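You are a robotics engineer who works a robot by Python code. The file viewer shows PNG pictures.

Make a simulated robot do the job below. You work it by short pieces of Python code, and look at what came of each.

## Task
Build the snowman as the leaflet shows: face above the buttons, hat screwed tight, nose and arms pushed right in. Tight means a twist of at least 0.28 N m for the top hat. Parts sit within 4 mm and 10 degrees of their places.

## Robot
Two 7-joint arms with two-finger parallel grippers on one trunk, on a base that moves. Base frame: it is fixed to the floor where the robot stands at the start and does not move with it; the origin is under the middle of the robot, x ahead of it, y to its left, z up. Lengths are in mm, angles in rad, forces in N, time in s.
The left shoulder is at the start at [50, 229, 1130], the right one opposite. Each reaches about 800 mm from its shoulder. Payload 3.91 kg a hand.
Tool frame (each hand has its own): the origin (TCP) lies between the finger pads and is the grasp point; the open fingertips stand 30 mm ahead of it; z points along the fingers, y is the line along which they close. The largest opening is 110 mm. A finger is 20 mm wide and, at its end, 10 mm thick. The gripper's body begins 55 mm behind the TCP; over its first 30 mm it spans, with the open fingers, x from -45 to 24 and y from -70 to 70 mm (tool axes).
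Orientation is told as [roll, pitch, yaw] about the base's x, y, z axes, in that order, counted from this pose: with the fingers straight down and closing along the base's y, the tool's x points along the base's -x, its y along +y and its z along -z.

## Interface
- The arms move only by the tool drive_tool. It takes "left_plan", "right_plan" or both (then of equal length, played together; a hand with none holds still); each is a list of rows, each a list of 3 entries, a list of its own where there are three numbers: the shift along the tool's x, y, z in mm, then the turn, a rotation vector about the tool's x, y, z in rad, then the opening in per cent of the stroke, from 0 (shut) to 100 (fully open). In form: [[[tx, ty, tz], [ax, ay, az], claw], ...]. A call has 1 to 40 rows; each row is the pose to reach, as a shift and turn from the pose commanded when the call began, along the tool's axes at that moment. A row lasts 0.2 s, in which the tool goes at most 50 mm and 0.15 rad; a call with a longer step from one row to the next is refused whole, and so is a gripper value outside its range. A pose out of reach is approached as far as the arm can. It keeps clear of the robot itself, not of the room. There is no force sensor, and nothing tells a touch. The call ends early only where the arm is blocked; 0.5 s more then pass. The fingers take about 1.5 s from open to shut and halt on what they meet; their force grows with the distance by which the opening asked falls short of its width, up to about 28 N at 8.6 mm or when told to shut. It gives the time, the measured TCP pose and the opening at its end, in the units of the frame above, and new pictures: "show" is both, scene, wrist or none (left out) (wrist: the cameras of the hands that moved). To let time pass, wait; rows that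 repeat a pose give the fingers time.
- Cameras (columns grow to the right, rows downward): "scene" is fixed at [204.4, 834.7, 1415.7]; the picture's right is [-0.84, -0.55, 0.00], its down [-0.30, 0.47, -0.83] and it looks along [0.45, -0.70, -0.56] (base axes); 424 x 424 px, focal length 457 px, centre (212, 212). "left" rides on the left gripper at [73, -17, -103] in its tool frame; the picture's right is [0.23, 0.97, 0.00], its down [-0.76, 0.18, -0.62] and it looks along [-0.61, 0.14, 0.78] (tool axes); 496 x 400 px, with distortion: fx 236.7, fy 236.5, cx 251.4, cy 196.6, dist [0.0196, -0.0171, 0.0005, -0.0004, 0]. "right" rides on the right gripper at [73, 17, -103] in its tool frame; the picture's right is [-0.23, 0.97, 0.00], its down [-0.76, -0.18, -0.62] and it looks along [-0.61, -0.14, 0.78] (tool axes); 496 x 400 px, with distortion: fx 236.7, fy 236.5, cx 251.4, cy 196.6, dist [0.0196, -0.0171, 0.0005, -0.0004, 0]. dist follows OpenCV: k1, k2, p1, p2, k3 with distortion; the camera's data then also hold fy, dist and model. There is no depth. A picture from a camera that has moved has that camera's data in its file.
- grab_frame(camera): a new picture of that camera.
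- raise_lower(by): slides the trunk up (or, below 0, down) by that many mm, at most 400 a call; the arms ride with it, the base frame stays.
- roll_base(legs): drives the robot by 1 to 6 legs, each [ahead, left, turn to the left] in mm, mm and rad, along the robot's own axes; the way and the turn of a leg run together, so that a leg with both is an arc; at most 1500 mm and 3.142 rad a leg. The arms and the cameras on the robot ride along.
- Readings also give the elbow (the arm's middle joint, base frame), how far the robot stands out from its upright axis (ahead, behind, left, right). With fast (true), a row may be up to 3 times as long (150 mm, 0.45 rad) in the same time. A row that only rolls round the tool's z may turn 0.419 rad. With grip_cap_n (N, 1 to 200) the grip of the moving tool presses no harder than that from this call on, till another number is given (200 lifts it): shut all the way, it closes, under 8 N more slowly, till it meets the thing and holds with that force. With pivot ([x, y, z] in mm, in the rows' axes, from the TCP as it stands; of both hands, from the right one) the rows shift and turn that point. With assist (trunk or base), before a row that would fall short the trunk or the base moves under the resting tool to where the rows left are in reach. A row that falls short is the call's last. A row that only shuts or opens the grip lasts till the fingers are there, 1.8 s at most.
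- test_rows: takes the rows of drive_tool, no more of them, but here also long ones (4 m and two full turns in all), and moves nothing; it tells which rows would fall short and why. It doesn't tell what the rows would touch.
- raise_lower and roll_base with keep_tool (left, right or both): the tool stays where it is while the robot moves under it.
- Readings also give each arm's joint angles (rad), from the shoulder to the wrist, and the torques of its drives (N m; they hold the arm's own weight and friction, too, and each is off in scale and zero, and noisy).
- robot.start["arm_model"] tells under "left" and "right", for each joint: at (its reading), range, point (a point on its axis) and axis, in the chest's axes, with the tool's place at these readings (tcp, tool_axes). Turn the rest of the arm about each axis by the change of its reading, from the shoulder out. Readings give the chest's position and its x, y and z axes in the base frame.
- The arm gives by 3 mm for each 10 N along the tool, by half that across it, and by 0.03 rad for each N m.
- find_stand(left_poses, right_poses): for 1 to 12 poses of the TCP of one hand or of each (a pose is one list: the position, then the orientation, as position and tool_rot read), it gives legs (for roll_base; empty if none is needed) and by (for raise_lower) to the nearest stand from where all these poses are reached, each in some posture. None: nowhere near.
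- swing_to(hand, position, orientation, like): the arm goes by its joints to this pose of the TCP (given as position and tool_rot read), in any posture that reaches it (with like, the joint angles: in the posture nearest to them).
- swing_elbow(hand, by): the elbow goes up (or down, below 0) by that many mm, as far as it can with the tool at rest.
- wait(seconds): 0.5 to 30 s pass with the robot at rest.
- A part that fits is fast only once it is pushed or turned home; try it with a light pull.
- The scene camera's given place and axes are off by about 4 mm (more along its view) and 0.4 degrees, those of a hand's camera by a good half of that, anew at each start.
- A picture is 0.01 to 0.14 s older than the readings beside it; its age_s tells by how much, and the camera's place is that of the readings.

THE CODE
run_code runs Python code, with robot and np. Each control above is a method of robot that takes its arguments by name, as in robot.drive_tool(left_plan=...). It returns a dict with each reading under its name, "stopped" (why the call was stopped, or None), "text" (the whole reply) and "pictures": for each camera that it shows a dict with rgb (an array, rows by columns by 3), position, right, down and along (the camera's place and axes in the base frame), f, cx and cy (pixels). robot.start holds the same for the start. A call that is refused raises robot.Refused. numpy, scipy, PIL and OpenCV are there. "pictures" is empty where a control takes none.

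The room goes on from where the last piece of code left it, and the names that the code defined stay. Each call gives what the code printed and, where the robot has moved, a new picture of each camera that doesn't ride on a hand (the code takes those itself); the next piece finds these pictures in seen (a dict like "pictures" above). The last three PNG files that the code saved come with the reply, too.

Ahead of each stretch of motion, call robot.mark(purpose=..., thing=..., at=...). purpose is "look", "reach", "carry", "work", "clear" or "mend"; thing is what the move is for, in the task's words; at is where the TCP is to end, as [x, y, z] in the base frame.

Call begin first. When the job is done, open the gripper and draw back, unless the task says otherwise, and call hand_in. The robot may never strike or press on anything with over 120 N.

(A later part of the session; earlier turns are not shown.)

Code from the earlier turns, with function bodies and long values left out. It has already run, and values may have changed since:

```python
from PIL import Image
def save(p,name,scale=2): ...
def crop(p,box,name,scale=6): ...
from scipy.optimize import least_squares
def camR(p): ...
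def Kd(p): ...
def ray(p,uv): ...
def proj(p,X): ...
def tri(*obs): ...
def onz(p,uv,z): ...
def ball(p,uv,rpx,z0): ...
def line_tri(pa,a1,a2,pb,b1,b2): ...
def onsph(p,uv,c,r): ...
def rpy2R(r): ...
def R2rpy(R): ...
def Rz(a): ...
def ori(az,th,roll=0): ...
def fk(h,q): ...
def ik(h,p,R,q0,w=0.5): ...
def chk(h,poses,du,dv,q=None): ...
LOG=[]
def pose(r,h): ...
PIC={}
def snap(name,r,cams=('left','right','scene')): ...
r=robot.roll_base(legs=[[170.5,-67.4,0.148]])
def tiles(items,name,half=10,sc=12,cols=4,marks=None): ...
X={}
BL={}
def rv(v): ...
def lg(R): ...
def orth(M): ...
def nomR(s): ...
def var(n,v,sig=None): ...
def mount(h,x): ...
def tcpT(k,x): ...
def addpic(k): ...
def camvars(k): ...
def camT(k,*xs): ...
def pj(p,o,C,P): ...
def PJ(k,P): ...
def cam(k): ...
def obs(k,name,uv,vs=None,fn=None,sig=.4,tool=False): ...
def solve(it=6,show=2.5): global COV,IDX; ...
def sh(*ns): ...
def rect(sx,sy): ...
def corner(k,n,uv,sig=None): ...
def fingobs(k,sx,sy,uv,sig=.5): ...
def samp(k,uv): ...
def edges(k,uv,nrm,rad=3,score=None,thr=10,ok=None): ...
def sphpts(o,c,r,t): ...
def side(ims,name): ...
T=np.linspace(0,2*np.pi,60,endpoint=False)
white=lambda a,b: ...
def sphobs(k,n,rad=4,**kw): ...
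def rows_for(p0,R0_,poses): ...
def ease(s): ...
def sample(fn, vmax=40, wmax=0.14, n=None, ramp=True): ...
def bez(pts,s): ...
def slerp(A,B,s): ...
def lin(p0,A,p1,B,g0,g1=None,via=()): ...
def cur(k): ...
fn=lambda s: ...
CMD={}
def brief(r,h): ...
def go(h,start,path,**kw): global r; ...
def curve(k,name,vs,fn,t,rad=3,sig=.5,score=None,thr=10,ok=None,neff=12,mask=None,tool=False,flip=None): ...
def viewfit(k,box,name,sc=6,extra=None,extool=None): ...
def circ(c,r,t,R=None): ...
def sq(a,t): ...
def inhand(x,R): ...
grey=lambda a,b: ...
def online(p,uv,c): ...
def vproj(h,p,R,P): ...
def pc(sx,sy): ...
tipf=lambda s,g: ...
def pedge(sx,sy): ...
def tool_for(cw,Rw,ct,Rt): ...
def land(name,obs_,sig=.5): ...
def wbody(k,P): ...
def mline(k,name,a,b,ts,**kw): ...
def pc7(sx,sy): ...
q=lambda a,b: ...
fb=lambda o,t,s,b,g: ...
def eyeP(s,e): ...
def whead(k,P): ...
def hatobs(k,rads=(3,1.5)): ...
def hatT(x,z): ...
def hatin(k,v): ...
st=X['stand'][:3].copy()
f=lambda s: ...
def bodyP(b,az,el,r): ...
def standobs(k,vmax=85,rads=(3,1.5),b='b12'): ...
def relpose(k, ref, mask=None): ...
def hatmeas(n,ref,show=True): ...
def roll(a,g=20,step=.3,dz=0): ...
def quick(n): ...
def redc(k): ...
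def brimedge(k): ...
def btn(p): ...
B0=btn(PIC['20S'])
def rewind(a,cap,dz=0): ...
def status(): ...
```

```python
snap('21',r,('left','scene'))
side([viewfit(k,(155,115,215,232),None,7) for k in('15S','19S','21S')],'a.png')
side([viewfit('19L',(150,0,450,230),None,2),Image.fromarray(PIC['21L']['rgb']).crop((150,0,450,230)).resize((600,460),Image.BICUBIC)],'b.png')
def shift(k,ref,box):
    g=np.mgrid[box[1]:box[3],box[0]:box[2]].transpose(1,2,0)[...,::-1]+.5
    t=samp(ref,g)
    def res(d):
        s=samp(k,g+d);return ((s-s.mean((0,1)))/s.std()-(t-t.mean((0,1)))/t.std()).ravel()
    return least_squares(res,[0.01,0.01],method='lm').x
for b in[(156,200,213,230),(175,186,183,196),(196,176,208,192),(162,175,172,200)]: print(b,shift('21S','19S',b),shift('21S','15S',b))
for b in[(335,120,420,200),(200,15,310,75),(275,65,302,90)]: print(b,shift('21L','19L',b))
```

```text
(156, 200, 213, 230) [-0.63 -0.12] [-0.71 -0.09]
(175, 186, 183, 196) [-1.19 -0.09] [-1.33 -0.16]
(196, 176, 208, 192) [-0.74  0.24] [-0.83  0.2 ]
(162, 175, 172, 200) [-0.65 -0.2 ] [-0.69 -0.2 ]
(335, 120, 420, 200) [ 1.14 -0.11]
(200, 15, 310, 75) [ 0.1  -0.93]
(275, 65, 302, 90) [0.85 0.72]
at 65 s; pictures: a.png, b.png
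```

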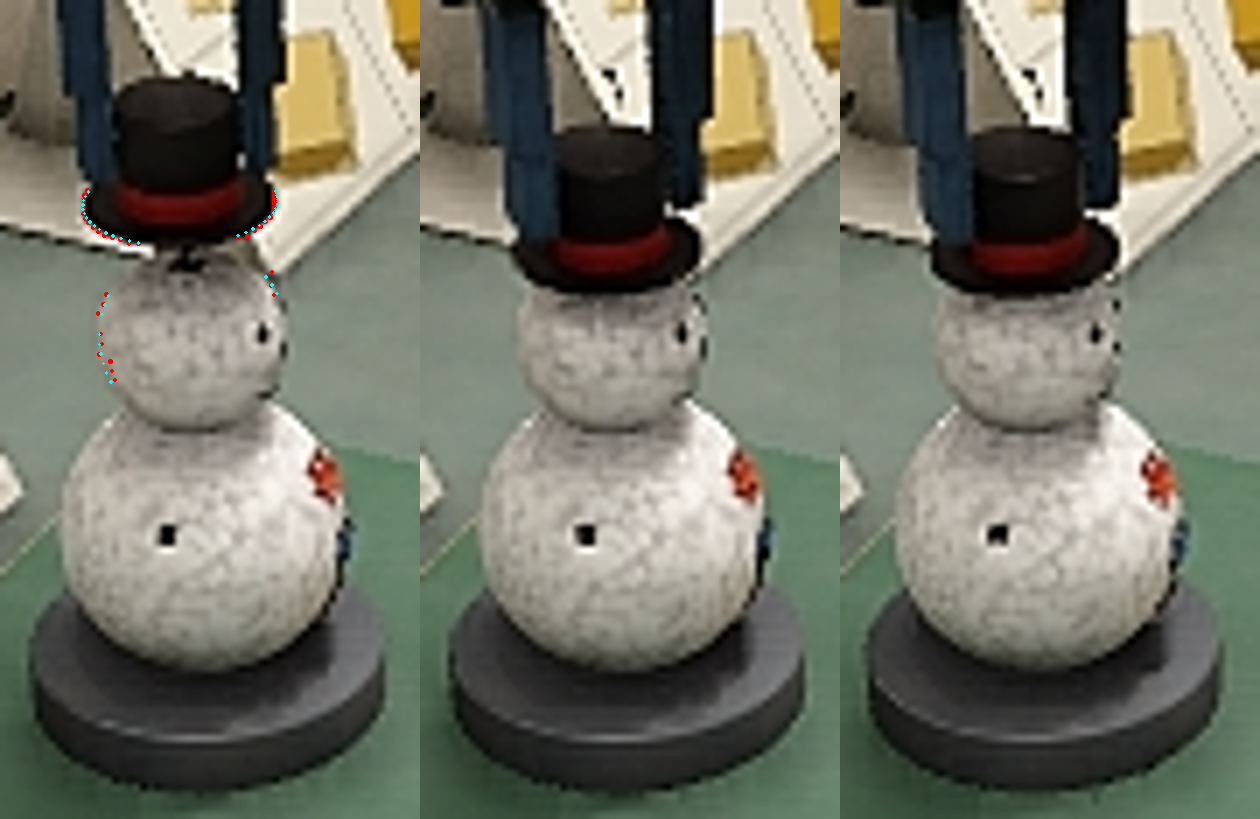

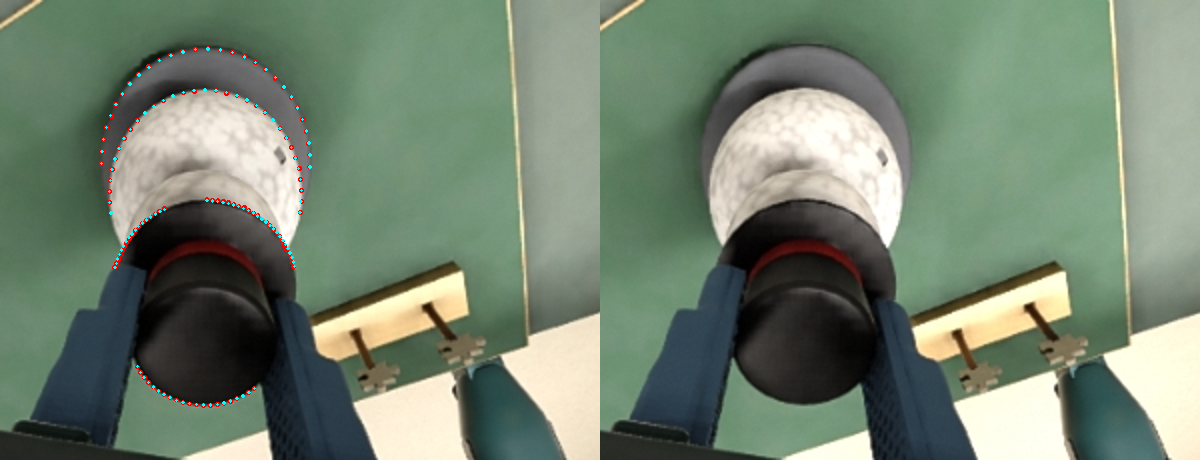

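```python
addpic('21L')
for k in('19L','21L'):
    pass
corner('19L','mFR',(828/2,345/2));corner('19L','r1',(768/2,312/2),.6);corner('19L','r4',(764/2,272/2),1.5);BL.pop(('pt','19L','r4'))
corner('20L','mBR',(294/2,339/2))
solve()
for nm,uv,d,c in relpose('21L','19L'): print(nm,uv,c);corner('21L',nm,uv)
def snowobs(ks,v,rads=(3,1.5),vmax=85):
    # v: x, y, yaw of the snowman at that time
    fb2=lambda o,t,x,s,b,g:sphpts(o,np.r_[x[:2],s[2]+b[2]],g[3],t)
    for rad in rads:
        for k in ks:
            if k[-1]=='S':
                curve(k,'body',[v,'stand','b12','body'],fb2,T,rad=rad,score=[-.5,0,-.5],thr=25,ok=lambda a,b:a.min()>90 and b.max()<160,mask=lambda e:(e[:,0]<199)&(e[:,1]>178))
            else:
                curve(k,'body',[v,'stand','b12','body'],fb2,T,rad=rad,score=[-.5,0,-.5],thr=25,ok=lambda a,b:a.min()>130 and b.max()<150,mask=lambda e:e[:,1]<vmax+25)
                curve(k,'stand',[v,'stand'],lambda o,t,x,s:circ(np.r_[x[:2],s[2]-1],s[3]+1,t),T,rad=rad,score=[-.2,.3,-.8],thr=8,ok=lambda a,b:a[2]>a[1]-3 and b[1]>b[2]+8,mask=lambda e:e[:,1]<vmax)
        solve()
var('s21',[761,121,20],[5,5,5]);snowobs(['21L','21S'],'s21');sh('s21','stand','rack')
side([viewfit('19L',(320,140,405,205),None,8),viewfit('15L',(50,0,135,85),None,7)],'a.png')
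side([viewfit('1L',(0,35,135,85),None,9)],'b.png')
```

```text
mFR [414.92 172.35] 1.1
r1 [385.12 156.03] 1.5
s21 [760.95 121.44  20.  ] +- [0.39 0.37 5.  ]
stand [760.15 120.47 829.56  58.28] +- [0.21 0.18 0.65 0.11]
rack [626.74  49.6  824.02   8.01  17.74  75.1 ] +- [0.28 0.3  0.6  0.12 0.14 0.18]
at 65 s; pictures: a.png, b.png
```

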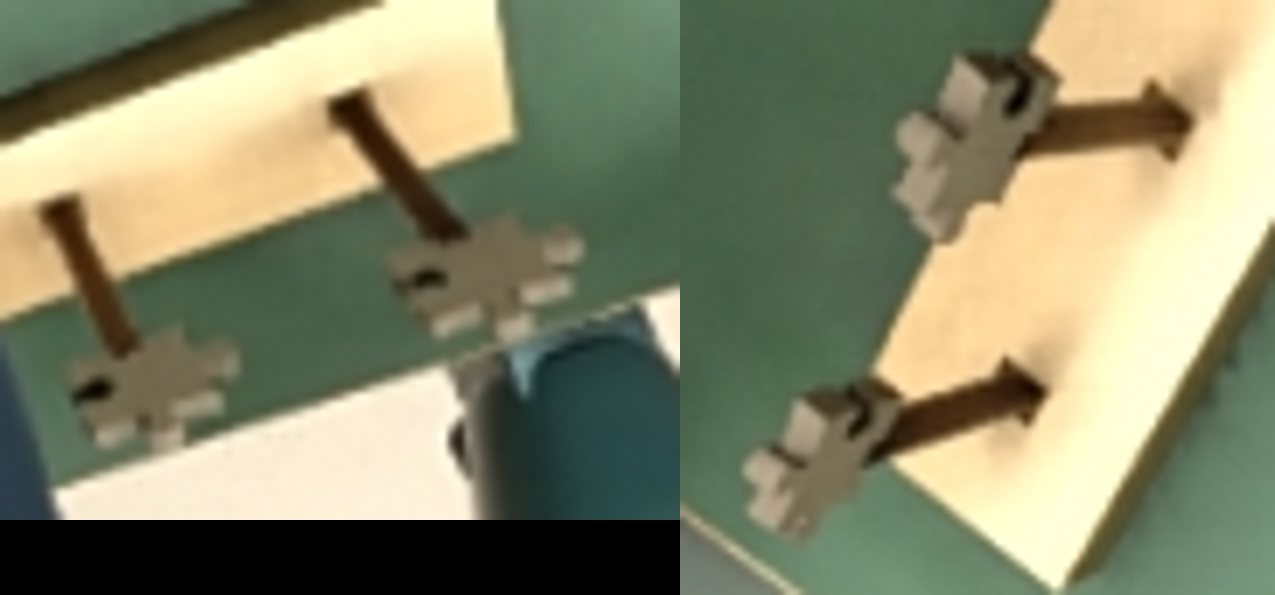

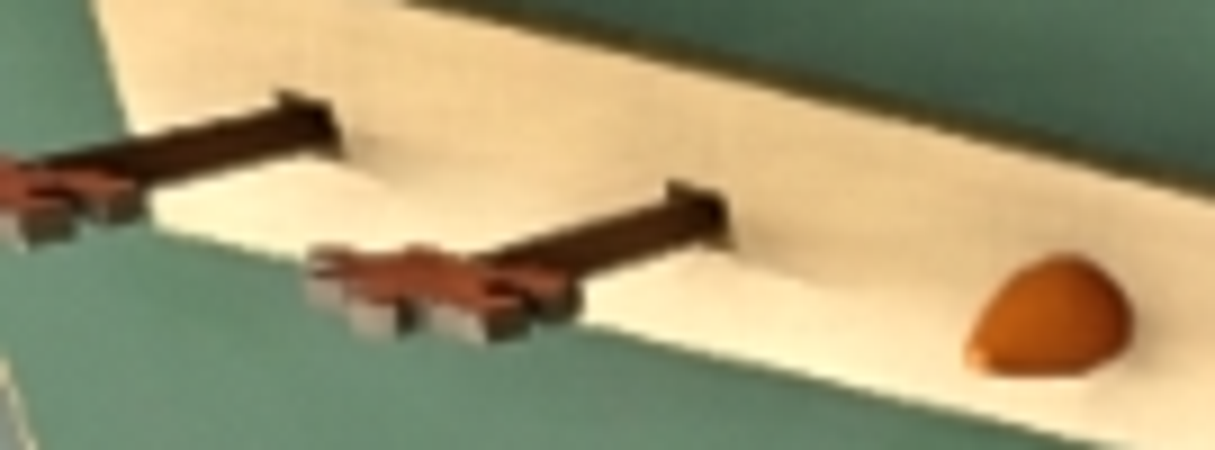

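```python
print(tri((cam('19L'),(320+168/8,140+437/8)),(cam('15L'),(50+(912-680)/7,128/7)),(cam('1L'),(380/9,35+322/9))))
print(tri((cam('19L'),(320+515/8,140+325/8)),(cam('15L'),(50+(760-680)/7,462/7))))
print(tri((cam('19L'),(320+62/8,140+212/8)),(cam('15L'),(50+(1165-680)/7,120/7)),(cam('1L'),(697/9,35+214/9))))
print(tri((cam('19L'),(320+350/8,140+110/8)),(cam('15L'),(50+(1020-680)/7,392/7)),(cam('1L'),(309/9,35+124/9))))
print('nose tip',tri((cam('1L'),(975/9,35+360/9)),(cam('1R'),(275+880/8,55+293/8)),(cam('0S'),(150+820/9,135+683/9))))
snap('21',r,('right',));addpic('21R');solve()
pr,Ar=cur('21R');print(pr,R2rpy(Ar),r['right_position'])
bc=np.r_[X['s21'][:2],X['stand'][2]+X['b12'][2]]
Rr=ori(72,72);pg=bc-12*Rr[:,2];pre=pg-55*Rr[:,2]+[0,0,25]
a0=np.degrees(np.arctan2(Ar[1,0],Ar[0,0]))%360;E0=ori(a0,0).T@Ar
f=lambda s:(bez([pr,pr+[60,0,-20],pre-50*Rr[:,2]+[0,0,40],pre],s),ori(72,72*ease(s),(72-a0)*(1-s))@slerp(E0,np.eye(3),s),100)
path=sample(f);print(len(path),pre,robot.test_rows(right_plan=rows_for(pr,Ar,path+sample(lin(pre,Rr,pg,Rr,100))))['text'])
q=np.array(r['right_joint angles']);C=np.array(r['chest axes']).T;c0=np.array(r['chest position'])
for p,R,g in path[::3]+[(pg,Rr,0)]:
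    q,e=ik('right',C.T@(p-c0),C.T@R,q);print(p,round(e,1),q,C@fk('right',q)[2][3]+c0,'cam',p+R@[73,17,-103])
```

```text
(array([626.24,  49.22, 889.72]), [0.9, 0.7, 1.1])
(array([631.96,  -1.54, 888.26]), [0.3, 0.3])
(array([626.54,  48.76, 823.75]), [0.5, 0.5, 0.1])
(array([633.33,  -0.61, 824.08]), [0.6, 0.5, 0.4])
nose tip (array([619.82,  99.28, 855.98]), [0.2, 0.2, 0.2])
[ 590.56  -80.25 1103.22] [-0.   -0.    0.14] [590.9, -80.2, 1103.6]
19 [741.26  60.84 920.19] every row is in reach
[ 596.68  -79.92 1100.91] 0.0 [ 1.71  0.45 -1.21  1.73 -1.37  1.96 -1.73] [ 554.04 -353.55 1172.26] cam [ 522.4   -68.7  1203.79]
[ 631.7   -67.87 1078.77] 0.0 [ 1.64  0.49 -1.21  1.7  -1.47  1.8  -1.45] [ 553.18 -365.35 1152.83] cam [ 562.09  -45.1  1183.  ]
[ 661.71  -46.71 1050.09] 0.0 [ 1.51  0.55 -1.17  1.73 -1.59  1.53 -1.2 ] [ 548.23 -383.62 1116.21] cam [ 599.07  -31.74 1160.  ]
[ 687.89  -21.33 1018.48] 0.0 [ 1.32  0.59 -1.12  1.75 -1.71  1.23 -0.98] [ 537.63 -396.64 1069.03] cam [ 633.97  -26.47 1133.78]
[711.08   6.98 984.49] 0.0 [ 1.12  0.57 -1.06  1.71 -1.79  0.91 -0.8 ] [ 522.49 -394.59 1016.35] cam [ 668.49  -26.   1099.92]
[730.82  37.66 948.08] 0.0 [ 0.94  0.48 -0.99  1.58 -1.76  0.65 -0.7 ] [ 506.2  -371.33  966.81] cam [ 704.89  -24.19 1056.39]
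[741.26  60.84 920.19] 0.0 [ 0.86  0.38 -0.96  1.45 -1.69  0.57 -0.6 ] [ 498.51 -343.7   942.83] cam [ 734.13  -16.13 1021.45]
[757.42 110.59 878.2 ] 0.0 [ 0.85  0.18 -0.96  1.18 -1.62  0.53 -0.82] [ 499.52 -283.83  932.6 ] cam [750.29  33.62 979.45]
at 65 s; pictures: scene
```

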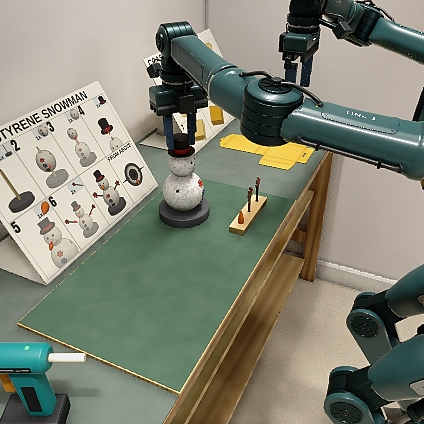

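```python
robot.mark(purpose='reach',thing='snowman body (hold it while the hat is screwed)',at=pg.tolist())
go('right',(pr,Ar),path)
snap('22',r,('right','scene'));addpic('22R');save(PIC['22R'],'right.png')
```

```text
t 69.5 stopped None
  right [740.5, 59.5, 920.1] [-0.005, 1.259, -1.89] gap 110.0 
   q [0.958, 0.443, -1.133, 1.456, -1.566, 0.445, -0.595] 
   tau [15.87, 1.9, 5.7, 3.2, 0.03, -0.58, 0.01] elbow [509.3, -356.6, 970.9]
  chest [174.6, -56.2, 1128.3] ["right joints allow a turn about the tool's z of: [5.76, -2.443]"]
  off target (tool axes) [-0.55 -0.31 -1.4 ] [0.2  2.37 1.55] world [-0.76 -1.34 -0.09]
at 69 s; pictures: scene, right.png
```

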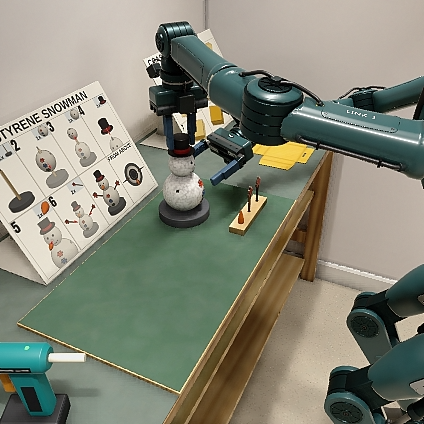

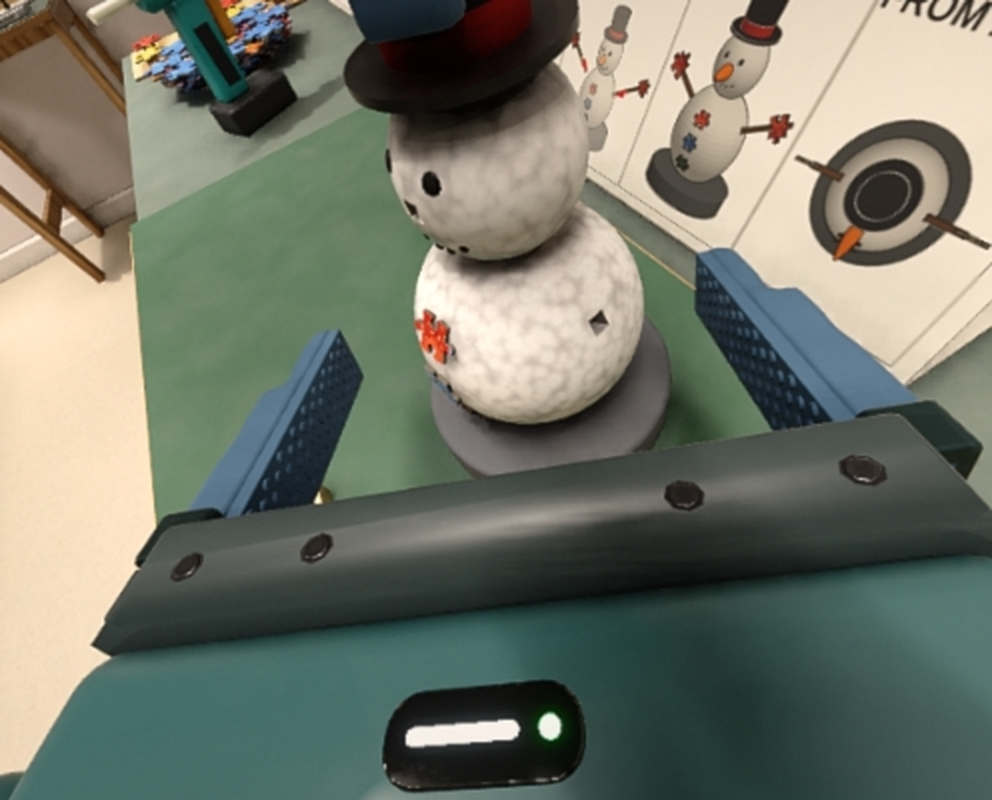

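```python
corner('22R','mFL',(131/2,227/2),1.0)
fb2=lambda o,t,x,s,b,g:sphpts(o,np.r_[x[:2],s[2]+b[2]],g[3],t)
def side_obs(k,v,rads=(4,2),bm=None,hm=None):
    for rad in rads:
        curve(k,'body',[v,'stand','b12','body'],fb2,T,rad=rad,score=[-.5,0,-.5],thr=18,ok=lambda a,b:a.min()>90 and b.max()<150,mask=bm)
        curve(k,'head',[v,'stand','h12','head'],fb2,T,rad=rad,thr=18,mask=hm)
        solve()
side_obs('22R','s21',bm=lambda e:e[:,1]>122,hm=lambda e:(e[:,1]>58)&(e[:,1]<112))
def snowP(x,s,b,P): return np.r_[x[:2],s[2]+b[2]]+Rz(x[2]+180)@P
def holeP(sg,a): return a[0]*np.array([0,sg*np.cos(np.radians(a[1])),np.sin(np.radians(a[1]))])
# sg=+1: the hole on my right, sg=-1: on my left
X['armL']=np.array([46.3,29.]);BL['prior','armL']=(['armL'],lambda x:(x-[46.3,29])/[.5,2],False)
def holeobs(k,v,sg,uv,sig=.35): obs(k,f'ah{sg}',uv,[v,'stand','b12','armL'],lambda x,s,b,a:snowP(x,s,b,holeP(sg,a)),sig=sig)
def eyeobs(k,v,sg,uv,sig=.35): obs(k,f'eye{sg}',uv,[v,'stand','h12','eye'],lambda x,s,b,e:snowP(x,s,b,eyeP(sg,e)),sig=sig)
holeobs('22R','s21',1,(598.5/2,322/2));holeobs('21S','s21',-1,(155+(997-840)/7,115+533/7),.5);holeobs('21L','s21',1,(150+(882-600)/2,157/2),.5)
solve();sh('s21','armL','h12','b12','T22R','Hright')
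print(onsph(cam('22R'),(431/2,183/2),np.r_[X['s21'][:2],X['stand'][2]+X['h12'][2]],30))
viewfit('22R',(165,0,345,245),'a.png',5,extra=[snowP(X['s21'],X['stand'],X['b12'],holeP(1,X['armL']))]);
```

```text
s21 [761.16 121.4   19.7 ] +- [0.32 0.33 0.39]
armL [46.52 28.58] +- [0.35 0.45]
h12 [ -0.15   0.06 114.3 ] +- [0.21 0.2  0.55]
b12 [-0.26  0.15 45.09] +- [0.1  0.09 0.5 ]
T22R [-1.25  0.54 -0.55  0.04 -2.14  0.09] +- [0.36 0.44 0.43 1.17 1.16 1.17]
Hright [ 1.25 -3.38 -0.26  0.37  5.48 -1.83] +- [0.34 0.21 0.44 1.3  1.54 1.38]
(array([740.05, 102.93, 954.48]), np.float64(-138.8), np.float64(20.8))
at 69 s; pictures: a.png
```

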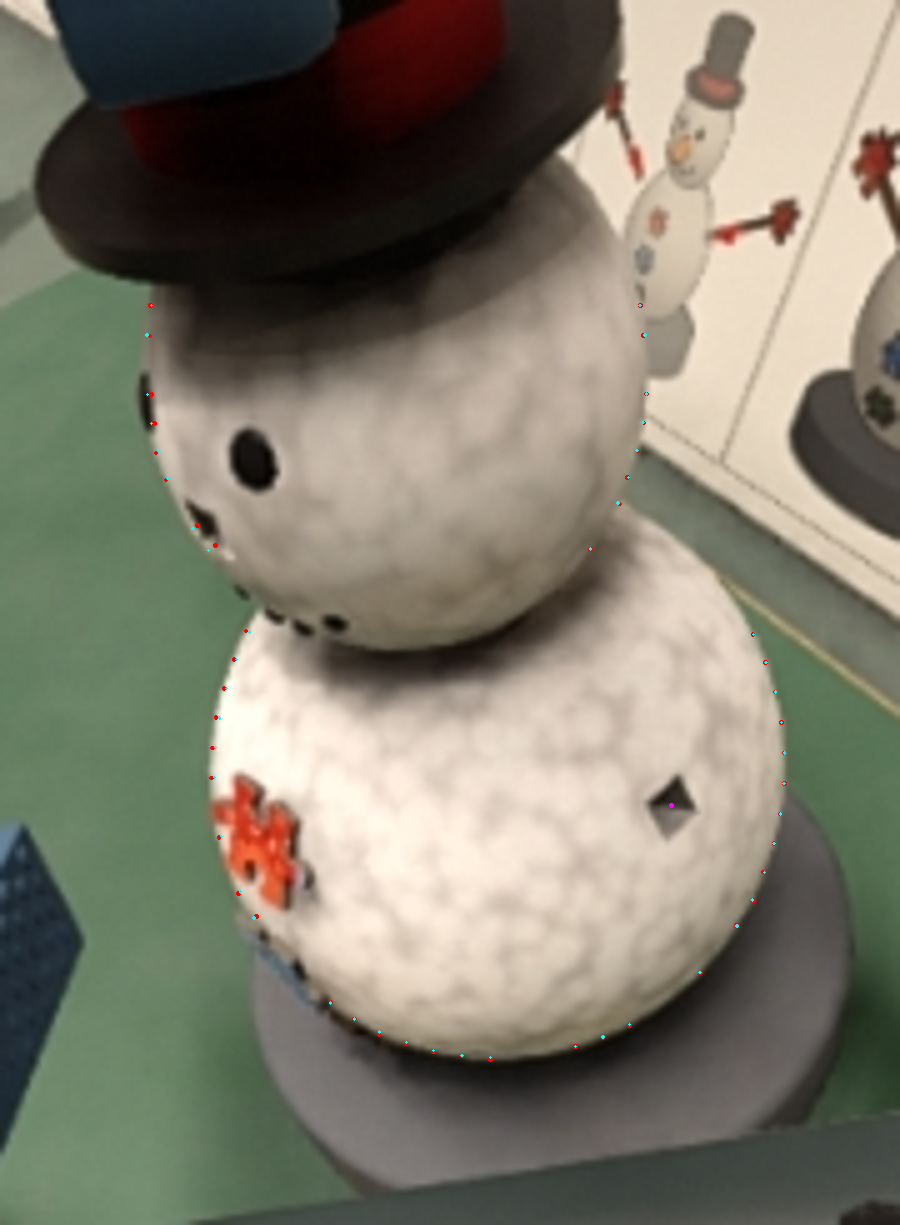

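```python
p0,A0=CMD['right'];pe,Ae=cur('22R');print(pe-p0)
bc=np.r_[X['s21'][:2],X['stand'][2]+X['b12'][2]];pg=bc-12*A0[:,2]-(pe-p0)*.7
path=sample(lin(p0,A0,pg,A0,100,via=[pg-25*A0[:,2]+[0,0,3]]),vmax=18)+[(pg,A0,70)]
go('right',(p0,A0),path,grip_cap_n=18)
snap('23',r);addpic('23R');addpic('23L');save(PIC['23R'],'right.png');print(r['left_joint torques'])
print(shift('23S','21S',(156,200,213,230)))
```

```text
[-2.01 -0.8  -0.65]
t 71.9 stopped None
  right [758.0, 110.7, 878.8] [-0.003, 1.259, -1.89] gap 92.0 
   q [0.927, 0.229, -1.1, 1.168, -1.463, 0.442, -0.846] 
   tau [16.31, 0.1, 4.86, 3.9, 0.06, -0.33, 0.03] elbow [510.1, -294.6, 954.8]
  chest [174.6, -56.3, 1128.3] ["right joints allow a turn about the tool's z of: [5.585, -2.094]"]
  off target (tool axes) [-0.19 -0.86 -0.68] [-1.8   2.37  1.55] world [-1.04 -0.4   0.03]
[19.27, 0.18, 4.55, -0.76, 0.05, 0.0, -0.21]
[-0.08  0.09]
at 72 s; pictures: scene, right.png
```

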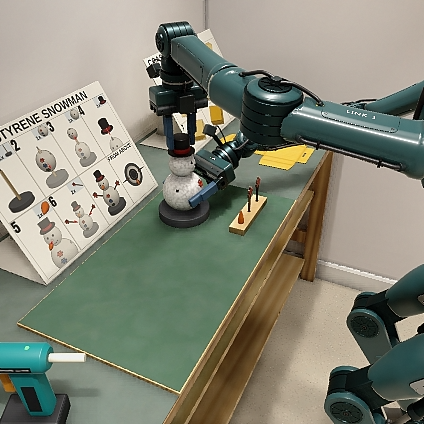

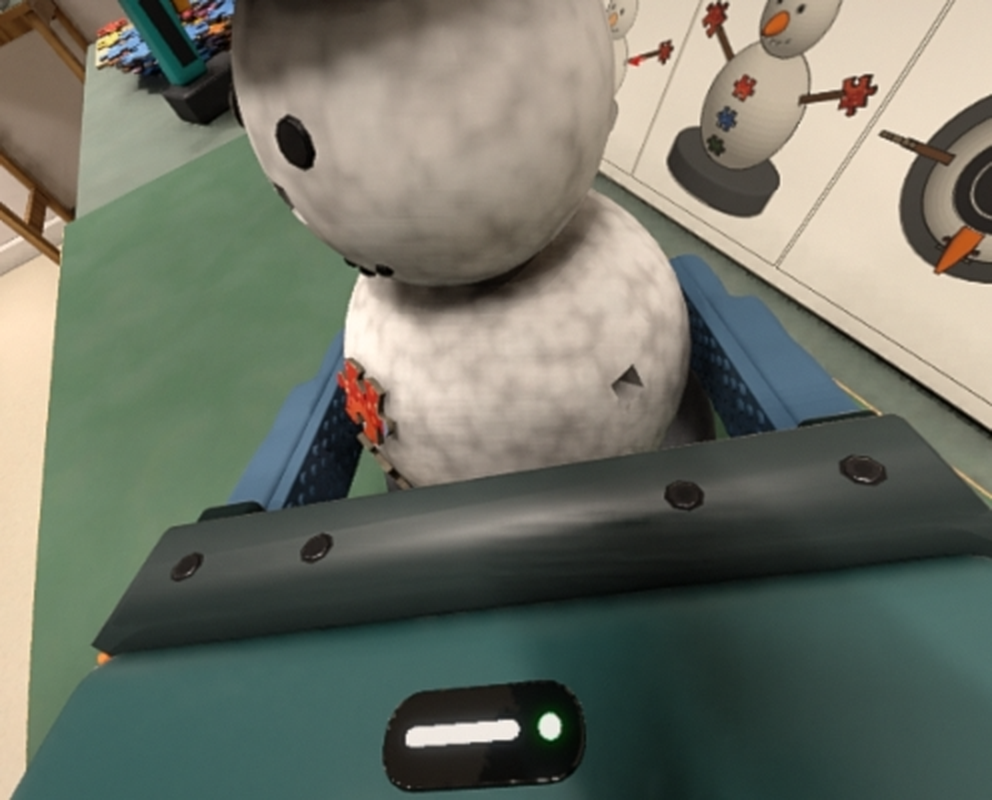

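```python
robot.mark(purpose='work',thing='top hat (screw it tight)',at=(CMD['left'][0]-[0,0,2]).tolist())
def status():
    PIC['tmp']=robot.grab_frame(camera='scene')['pictures']['scene'];PIC['tmpR']=robot.grab_frame(camera='right')['pictures']['right']
    e=shift('tmpR','23R',(132,52,163,90));a=shift('tmpR','23R',(300,178,326,204))
    t=r['left_joint torques'][6];print('   >>> tau7',t,'eye',e,'armhole',a,'band',round(redc('tmp'),2),'right tau',r['right_joint torques']);return t,e
status()
for i in range(2):
    roll(1.4,step=.35)
    t,b=status()
    if t<-.37 or r['stopped']: break
```

```text
>>> tau7 -0.21 eye [-0.  0.] armhole [0. 0.] band 151.95 right tau [16.31, 0.1, 4.86, 3.9, 0.06, -0.33, 0.03]
t 73.2 stopped None
  left [760.5, 119.7, 1015.9] [-0.002, -0.006, 1.206] gap 38.2 
   q [1.679, 0.155, -1.489, 0.806, -1.567, 1.714, -1.421] 
   tau [18.34, 0.17, 4.64, -0.59, 0.35, 0.37, -0.24] elbow [487.3, 249.0, 1160.9]
  chest [174.7, -56.2, 1128.3] ["left joints allow a turn about the tool's z of: [1.571, -4.363]"]
  off target (tool axes) [ 1.44 -0.16  2.96] [ 2.01 -6.    4.53] world [-0.35 -1.41 -2.96]
   >>> tau7 -0.24 eye [-0.03  0.38] armhole [0.1 0.1] band 152.13 right tau [16.17, 0.07, 4.13, 3.11, 0.0, -0.41, 0.05]
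t 74.6 stopped None
  left [761.2, 119.3, 1015.6] [0.002, 0.0, -0.189] gap 38.2 
   q [1.679, 0.15, -1.487, 0.798, -1.566, 1.716, -2.82] 
   tau [19.97, 0.95, 5.47, -0.62, 0.1, 0.09, 0.0] elbow [492.7, 248.1, 1163.0]
  chest [174.8, -56.2, 1128.2] ["left joints allow a turn about the tool's z of: [0.175, -5.76]"]
  off target (tool axes) [-0.68 -1.71  3.26] [-2.    0.   -0.48] world [ 0.35 -1.81 -3.26]
   >>> tau7 0.0 eye [0.   0.36] armhole [0.04 0.09] band 152.07 right tau [16.56, 0.4, 5.06, 3.77, 0.09, -0.45, 0.05]
at 75 s; pictures: scene
```

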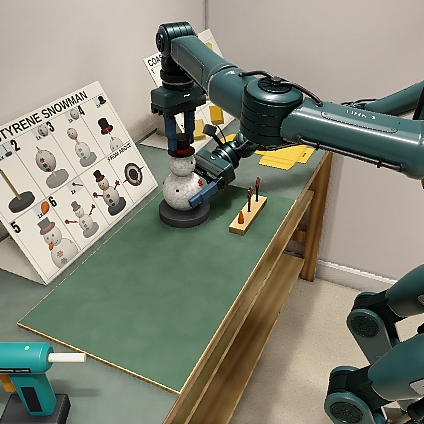

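```python
snap('24',r);addpic('24L');addpic('24R')
for k in['18L','19L','20L','21L','23L','24L']:
    p=PIC[k];print(k,'fk z',round(fk('left',p['q'])[0][2]+p['r']['chest position'][2],2),'tcp',p['tcp'][2],'cam',p['position'][2]-103,'hat top edge in picture',shift(k,'18L',(235,194,268,208)))
def avgframe(c,n=8):
    ps=[robot.grab_frame(camera=c)['pictures'][c] for i in range(n)];p=dict(ps[0]);p['rgb']=np.mean([q['rgb'] for q in ps],0);return p
for b in[(176,149,188,160),(168,146,175,157),(189,146,198,157),(178,138,188,146)]: print(b,shift('24S','20S',b),shift('20S','18S',b))
print('head',shift('24S','20S',(186,158,198,172)),shift('24S','20S',(166,159,174,172)))
side([viewfit(k,(160,130,205,180),None,9) for k in('18S','20S','24S')],'a.png')
side([Image.fromarray(PIC[k]['rgb']).crop((195,15,315,215)).resize((600,1000),Image.BICUBIC) for k in('20L','24L')],'b.png')
```

```text
18L fk z 1017.77 tcp 1018.2 cam 1020.0 hat top edge in picture [-0. -0.]
19L fk z 1017.49 tcp 1017.7 cam 1018.5999999999999 hat top edge in picture [0.13 0.12]
20L fk z 1017.07 tcp 1017.6 cam 1018.2 hat top edge in picture [ 0.59 -0.26]
21L fk z 1017.56 tcp 1016.0 cam 1017.0999999999999 hat top edge in picture [ 0.05 -0.15]
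23L fk z 1016.77 tcp 1016.0 cam 1017.2 hat top edge in picture [ 0.01 -0.14]
24L fk z 1017.16 tcp 1015.6 cam 1017.9000000000001 hat top edge in picture [ 0.62 -0.65]
(176, 149, 188, 160) [-0.62  0.29] [0.28 0.4 ]
(168, 146, 175, 157) [-0.49  0.29] [-0.18  0.22]
(189, 146, 198, 157) [-0.33  0.33] [-0.17  0.32]
(178, 138, 188, 146) [-0.29  0.13] [1.1  0.67]
head [-0.37  0.07] [-0.48 -0.27]
at 75 s; pictures: a.png, b.png
```

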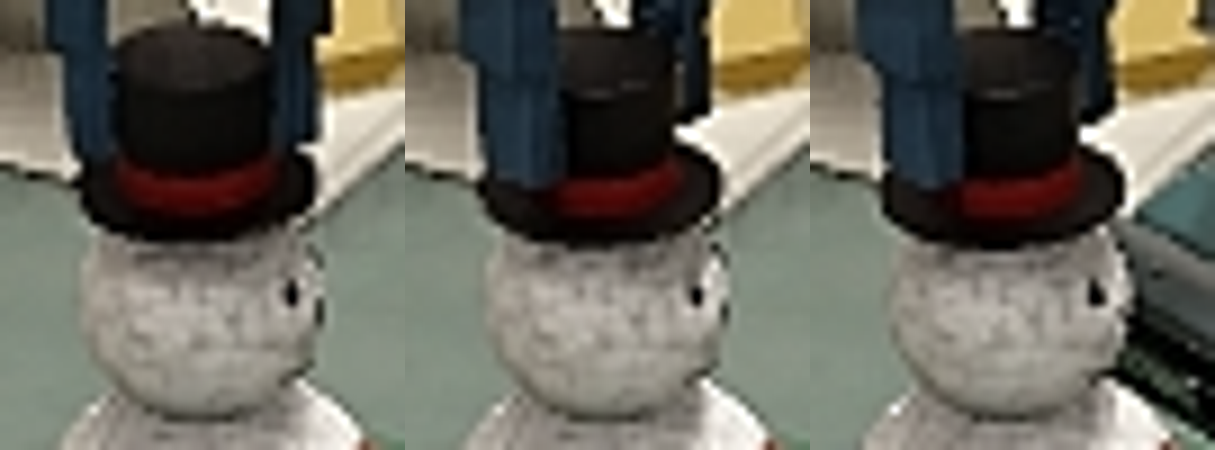

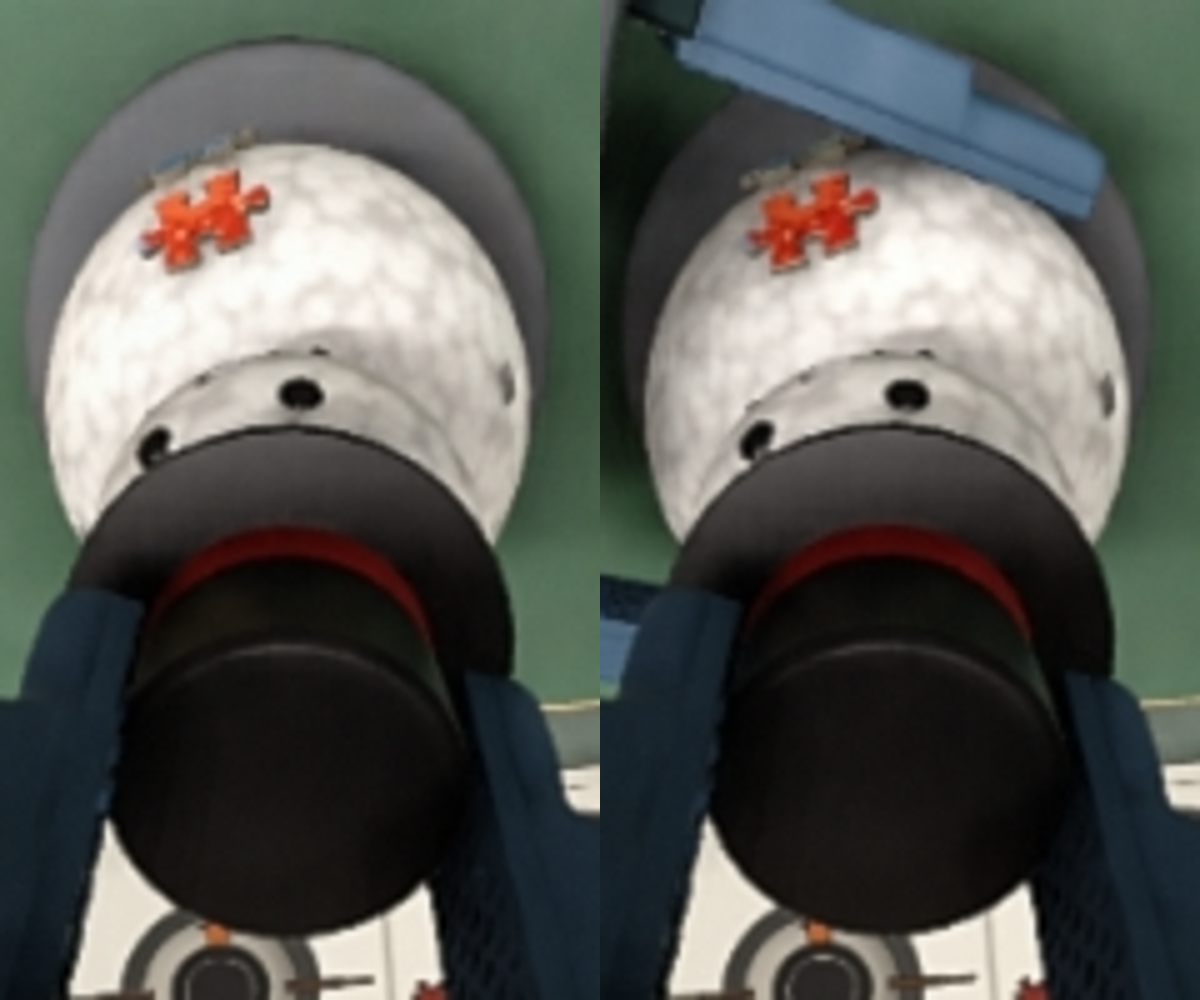

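```python
def stroke(cap=12,parts=(2.8,2.8),dz=-1.0,back=5.6):
    rewind(back,cap,dz=0)
    for a in parts:
        roll(a,step=.4)
        t,b=status()
        if t<-.36 or r['stopped']: return True
    return False
p0,A0=CMD['left']
# follow the hat down while the fingers open
def rewind(a,cap,dz=0,dxy=(0,0)):
    p0,A0=CMD['left'];n=int(np.ceil(a/.41));p1=p0+[dxy[0],dxy[1],dz]
    go('left',(p0,A0),[(p0,A0,50)]+[(p0,A0@rv([0,0,-a*(i+1)/n]),50) for i in range(n)]+[(p0,A0@rv([0,0,-a]),20),(p1,A0@rv([0,0,-a]),20)],grip_cap_n=cap)
rewind(5.6,12,dz=-1.5,dxy=(0,.5))
for a in(2.8,2.8):
    roll(a,step=.4);t,b=status()
    if t<-.36 or r['stopped']: break
snap('25',r);print(shift('25S','24S',(176,149,188,160)),shift('25S','24S',(189,146,198,157)))
```

```text
t 79.9 stopped None
  left [760.5, 119.7, 1016.3] [0.003, -0.001, -0.872] gap 38.2 
   q [1.688, 0.15, -1.484, 0.794, -1.564, 1.724, 2.777] 
   tau [16.67, 1.08, 3.65, -0.77, 0.06, 0.33, -0.15] elbow [491.0, 245.6, 1158.9]
  chest [174.7, -56.0, 1123.2] ["left joints allow a turn about the tool's z of: [5.76, -0.175]"]
  off target (tool axes) [-1.23 -1.5   1.06] [-3.   -1.   -0.67] world [-0.35 -1.91 -1.06]
t 81.8 stopped None
  left [759.8, 120.5, 1017.4] [-0.001, -0.001, 2.608] gap 38.2 
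   q [1.688, 0.143, -1.485, 0.782, -1.564, 1.726, -0.031] 
   tau [17.97, 0.22, 3.86, -0.88, 0.07, 0.17, -0.23] elbow [488.9, 245.6, 1158.3]
  chest [174.6, -55.9, 1123.1] ["left joints allow a turn about the tool's z of: [2.967, -2.967]"]
  off target (tool axes) [-0.35  1.49 -0.04] [ 1.   -1.    2.52] world [-1.05 -1.11  0.04]
   >>> tau7 -0.23 eye [0.02 0.13] armhole [-0.    0.01] band 152.32 right tau [16.66, 0.81, 4.9, 3.8, 0.15, -0.38, -0.06]
t 83.6 stopped None
  left [759.3, 120.7, 1017.0] [0.002, 0.0, -0.19] gap 38.2 
   q [1.686, 0.147, -1.485, 0.789, -1.566, 1.726, -2.827] 
   tau [18.72, 1.08, 4.26, -0.79, -0.03, 0.0, -0.21] elbow [494.1, 249.3, 1162.3]
  chest [174.6, -55.9, 1123.1] ["left joints allow a turn about the tool's z of: [0.175, -5.76]"]
  off target (tool axes) [ 1.36 -1.18  0.36] [-2.   -0.    0.52] world [-1.55 -0.91 -0.36]
   >>> tau7 -0.21 eye [ 0.04 -0.08] armhole [ 0.01 -0.  ] band 152.57 right tau [16.07, 0.25, 5.12, 3.63, 0.12, -0.49, -0.03]
[0.42 0.29] [0.03 0.22]
at 84 s; pictures: scene
```

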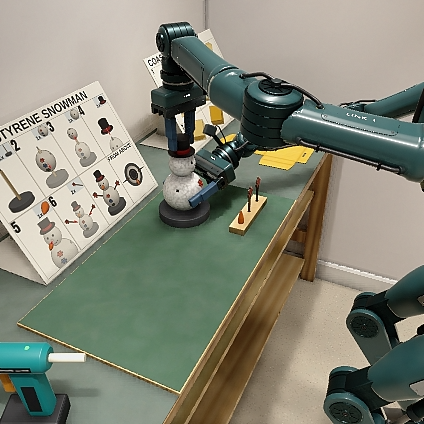

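```python
def rewind(a,cap,dz=0):
    p0,A0=CMD['left'];n=int(np.ceil(a/.41));p1=p0+[0,0,dz]
    go('left',(p0,A0),[(p1,A0,50)]+[(p1,A0@rv([0,0,-a*(i+1)/n]),50) for i in range(n)]+[(p1,A0@rv([0,0,-a]),20)],grip_cap_n=cap)
rewind(5.6,12,dz=-.7)
for a in(2.0,1.8,1.8):
    roll(a,step=.4);t,b=status()
    if t<-.36 or r['stopped']: break
snap('26',r);print(shift('26S','25S',(176,149,188,160)),shift('26S','25S',(189,146,198,157)))
```

```text
t 88.5 stopped None
  left [760.8, 120.8, 1015.4] [0.002, -0.001, -0.872] gap 37.9 
   q [1.691, 0.15, -1.503, 0.792, -1.548, 1.716, 2.775] 
   tau [18.58, 1.28, 4.51, -1.0, -0.05, -0.1, -0.14] elbow [490.5, 245.4, 1159.6]
  chest [174.6, -55.9, 1123.1] ["left joints allow a turn about the tool's z of: [5.76, -0.175]"]
  off target (tool axes) [-0.58 -0.56  1.26] [-2.   -1.   -0.67] world [-0.05 -0.81 -1.26]
t 90.1 stopped None
  left [761.1, 120.9, 1015.2] [0.002, -0.004, -2.876] gap 38.3 
   q [1.688, 0.148, -1.496, 0.787, -1.552, 1.719, 0.77] 
   tau [18.36, 1.98, 4.15, -0.97, -0.1, 0.43, -0.22] elbow [490.5, 245.4, 1159.6]
  chest [174.8, -56.1, 1123.1] ["left joints allow a turn about the tool's z of: [3.665, -2.094]"]
  off target (tool axes) [0.05 0.75 1.46] [-1.99 -4.    3.33] world [ 0.25 -0.71 -1.46]
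   >>> tau7 -0.22 eye [ 0.   -0.08] armhole [ 0.05 -0.09] band 152.73 right tau [16.13, 0.98, 5.45, 4.1, 0.11, -0.56, -0.04]
t 91.5 stopped None
  left [760.4, 120.6, 1014.7] [0.0, -0.002, 1.613] gap 38.3 
   q [1.686, 0.15, -1.492, 0.796, -1.559, 1.717, -1.019] 
   tau [19.23, 1.51, 3.82, -1.49, -0.28, 0.29, -0.1] elbow [490.5, 245.9, 1158.0]
  chest [174.7, -56.1, 1123.1] ["left joints allow a turn about the tool's z of: [1.92, -4.014]"]
  off target (tool axes) [0.99 0.49 1.96] [-0.   -2.   -2.48] world [-0.45 -1.01 -1.96]
   >>> tau7 -0.1 eye [-0.   -0.28] armhole [-0.02 -0.04] band 152.82 right tau [16.05, 0.77, 5.81, 3.46, 0.17, -0.59, -0.04]
t 93.4 stopped None
  left [760.1, 121.1, 1014.5] [0.003, -0.004, -0.184] gap 38.3 
   q [1.686, 0.154, -1.489, 0.803, -1.56, 1.717, -2.815] 
   tau [21.79, 0.76, 5.72, -0.14, 0.19, 0.18, -0.13] elbow [493.8, 247.6, 1160.3]
  chest [174.9, -55.8, 1123.1] ["left joints allow a turn about the tool's z of: [0.175, -5.76]"]
  off target (tool axes) [ 0.65 -0.64  2.16] [-3.01 -3.99 -5.49] world [-0.75 -0.51 -2.16]
   >>> tau7 -0.13 eye [ 0.04 -0.12] armhole [-0.02 -0.03] band 152.86 right tau [16.27, 0.94, 5.28, 3.61, 0.01, -0.68, -0.02]
[0.24 0.39] [-0.13  0.42]
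at 93 s; pictures: scene
```

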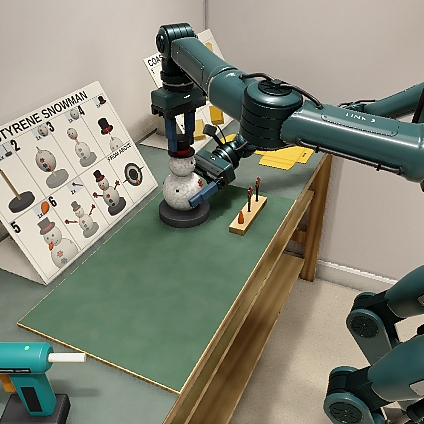

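```python
rewind(5.6,12,dz=-1.3);used=0
for a in(1.4,1.4,1.4,1.4):
    roll(a,step=.35);t,b=status();used+=a
    if t<-.36 or r['stopped']: break
snap('27',r);print(used,shift('27S','26S',(176,149,188,160)),shift('27S','26S',(189,146,198,157)))
```

```text
t 98.2 stopped None
  left [759.0, 121.3, 1015.7] [0.002, 0.003, -0.872] gap 38.3 
   q [1.696, 0.155, -1.513, 0.803, -1.536, 1.714, 2.782] 
   tau [18.33, -0.1, 4.62, -0.41, 0.41, 0.2, -0.14] elbow [490.7, 247.0, 1163.8]
  chest [174.8, -55.8, 1123.1] ["left joints allow a turn about the tool's z of: [5.76, -0.175]"]
  off target (tool axes) [ 0.96 -1.62 -0.34] [-2.    3.   -0.66] world [-1.85 -0.31  0.34]
t 99.4 stopped None
  left [761.2, 122.3, 1013.9] [0.0, -0.002, -2.268] gap 37.7 
   q [1.693, 0.147, -1.506, 0.784, -1.545, 1.714, 1.372] 
   tau [17.15, -0.44, 4.52, -0.17, 0.66, 0.54, -0.24] elbow [488.7, 245.1, 1160.2]
  chest [174.8, -55.9, 1123.2] ["left joints allow a turn about the tool's z of: [4.363, -1.571]"]
  off target (tool axes) [ 0.75 -0.18  1.46] [-0.   -2.   -4.66] world [ 0.35  0.69 -1.46]
   >>> tau7 -0.24 eye [-0.14  0.93] armhole [0.   0.37] band 153.22 right tau [16.71, 0.54, 5.08, 2.99, 0.04, -0.37, -0.03]
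t 100.8 stopped None
  left [760.0, 120.6, 1014.8] [-0.002, -0.001, 2.609] gap 37.7 
   q [1.689, 0.15, -1.501, 0.796, -1.55, 1.716, -0.023] 
   tau [18.18, 0.8, 4.36, -0.44, 0.37, 0.38, -0.3] elbow [491.7, 248.9, 1160.9]
  chest [174.8, -56.0, 1123.1] ["left joints allow a turn about the tool's z of: [2.967, -2.967]"]
  off target (tool axes) [-0.23  1.3   0.56] [ 2.   -1.    1.52] world [-0.85 -1.01 -0.56]
   >>> tau7 -0.3 eye [-0.08  0.39] armhole [-0.06  0.08] band 152.94 right tau [16.64, 1.05, 5.26, 3.5, 0.05, -0.66, 0.03]
t 102.0 stopped None
  left [760.4, 120.4, 1014.2] [-0.004, -0.003, 1.213] gap 38.0 
   q [1.688, 0.154, -1.496, 0.799, -1.555, 1.714, -1.419] 
   tau [18.49, 0.79, 4.56, -0.29, 0.35, 0.43, -0.4] elbow [487.8, 247.6, 1160.2]
  chest [174.8, -56.0, 1123.1] ["left joints allow a turn about the tool's z of: [1.571, -4.363]"]
  off target (tool axes) [ 1.29 -0.    1.16] [ 4.   -3.   -2.47] world [-0.45 -1.21 -1.16]
   >>> tau7 -0.4 eye [-0.12  0.4 ] armhole [-0.06  0.15] band 153.14 right tau [16.94, 1.44, 5.49, 3.48, 0.03, -0.72, 0.06]
4.199999999999999 [-0.41  0.15] [ 0.31 -0.13]
at 102 s; pictures: scene
```

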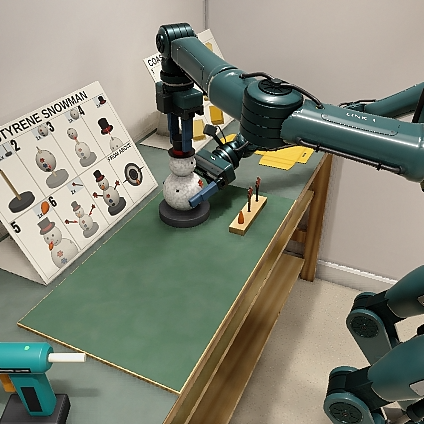

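```python
print(robot.test_rows(left_plan=[[[0,0,0],[0,0,.1],20]]).keys())
for i in range(3):
    w=robot.wait(seconds=.5);print(w['left_joint torques'],w['left_finger_gap'],w['left_tool_rot'],w['right_joint torques'])
print([l[2]['left_joint torques'][6] for l in LOG])
```

```text
dict_keys(['stopped', 'text', 'every row is in reach', 'pictures'])
[18.47, 0.49, 4.52, -0.18, 0.32, 0.61, -0.37] 37.8 [-0.004, -0.003, 1.211] [16.88, 0.91, 5.78, 2.98, 0.04, -0.75, 0.03]
[18.62, 0.63, 4.41, -0.05, 0.41, 0.64, -0.33] 37.8 [-0.004, -0.003, 1.211] [17.1, 0.7, 5.79, 2.99, 0.07, -0.63, 0.0]
[18.76, 0.49, 4.68, -0.78, 0.38, 0.63, -0.32] 37.8 [-0.003, -0.004, 1.211] [16.74, 0.6, 5.65, 3.01, 0.11, -0.69, 0.06]
[-0.24, -0.16, -0.14, -0.15, -0.17, -0.14, -0.2, -0.15, -0.13, -0.17, -0.18, -0.14, -0.09, -0.23, -0.26, -0.16, -0.16, -0.14, -0.21, -0.26, -0.25, -0.25, -0.17, -0.25, -0.23, -0.16, -0.21, -0.24, 0.0, -0.15, -0.23, -0.21, -0.14, -0.22, -0.1, -0.13, -0.14, -0.24, -0.3, -0.4]
at 103 s; pictures: scene
```

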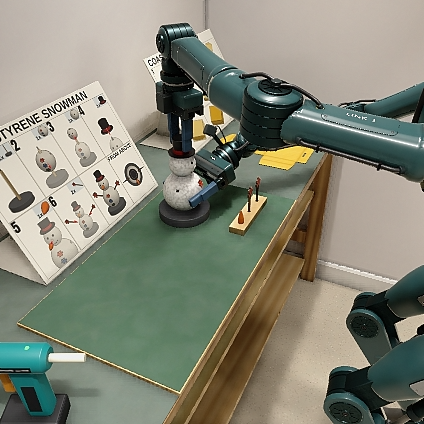

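```python
p0,A0=CMD['left']
go('left',(p0,A0),[(p0,A0,15),(p0,A0@rv([0,0,.1]),15),(p0,A0@rv([0,0,.2]),15)],grip_cap_n=200);status()
for i in range(3):
    if r['left_joint torques'][6]<-.56: break
    roll(.2,g=15,step=.1);status()
```

```text
t 104.5 stopped None
  left [761.4, 121.2, 1014.5] [0.0, -0.002, 1.016] gap 37.5 
   q [1.688, 0.145, -1.496, 0.785, -1.555, 1.717, -1.621] 
   tau [18.1, -0.96, 4.25, -0.01, 0.6, 0.77, -0.57] elbow [492.0, 246.7, 1159.8]
  chest [174.7, -55.8, 1123.1] ["left joints allow a turn about the tool's z of: [1.396, -4.538]"]
  off target (tool axes) [ 0.05 -0.68  0.86] [-0.01 -2.   -5.48] world [ 0.55 -0.41 -0.86]
   >>> tau7 -0.57 eye [-0.08  0.31] armhole [-0.13  0.14] band 153.21 right tau [17.67, 0.35, 5.66, 2.89, 0.0, -0.62, 0.0]
at 104 s; pictures: scene
```

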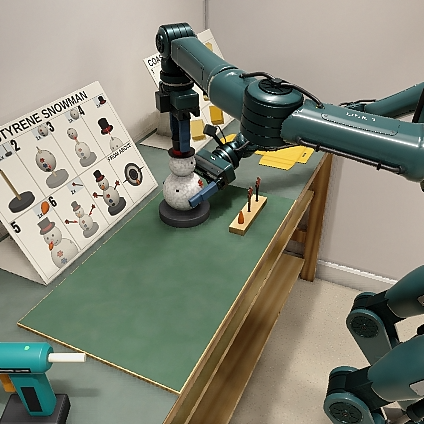

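```python
for i in range(2):
    w=robot.wait(seconds=.5);print(w['left_joint torques'],w['left_finger_gap'],w['left_tool_rot'],w['right_joint torques'])
snap('28',w)
p=PIC['28L'];print('camera turn vs command',lg(CMD['left'][1].T@camR(p)@mount('left',X['Gleft'])[1].T)*1000)
for k,i in(('27L',-2),('26L',-6),('25L',-10)):
    print(k,lg(LOG[i][1][1].T@camR(PIC[k])@mount('left',X['Gleft'])[1].T)*1000)
side([Image.fromarray(PIC[k]['rgb']).crop((150,0,350,215)).resize((600,645),Image.BICUBIC) for k in('27L','28L')],'b.png')
```

```text
[18.26, -0.04, 4.38, -0.01, 0.56, 0.55, -0.38] 37.5 [0.0, -0.002, 1.015] [16.91, 0.62, 5.55, 3.29, -0.01, -0.74, 0.02]
[18.46, -0.15, 4.73, 0.6, 0.62, 0.54, -0.41] 37.5 [0.002, -0.002, 1.014] [17.05, 0.9, 5.51, 3.43, 0.09, -0.61, -0.01]
camera turn vs command [ 1.73 -2.16 -3.75]
27L [ 3.79 -1.85 -2.83]
26L [-1.15 -0.92 -4.27]
25L [-2.85  1.57  0.42]
at 106 s; pictures: scene, b.png
```

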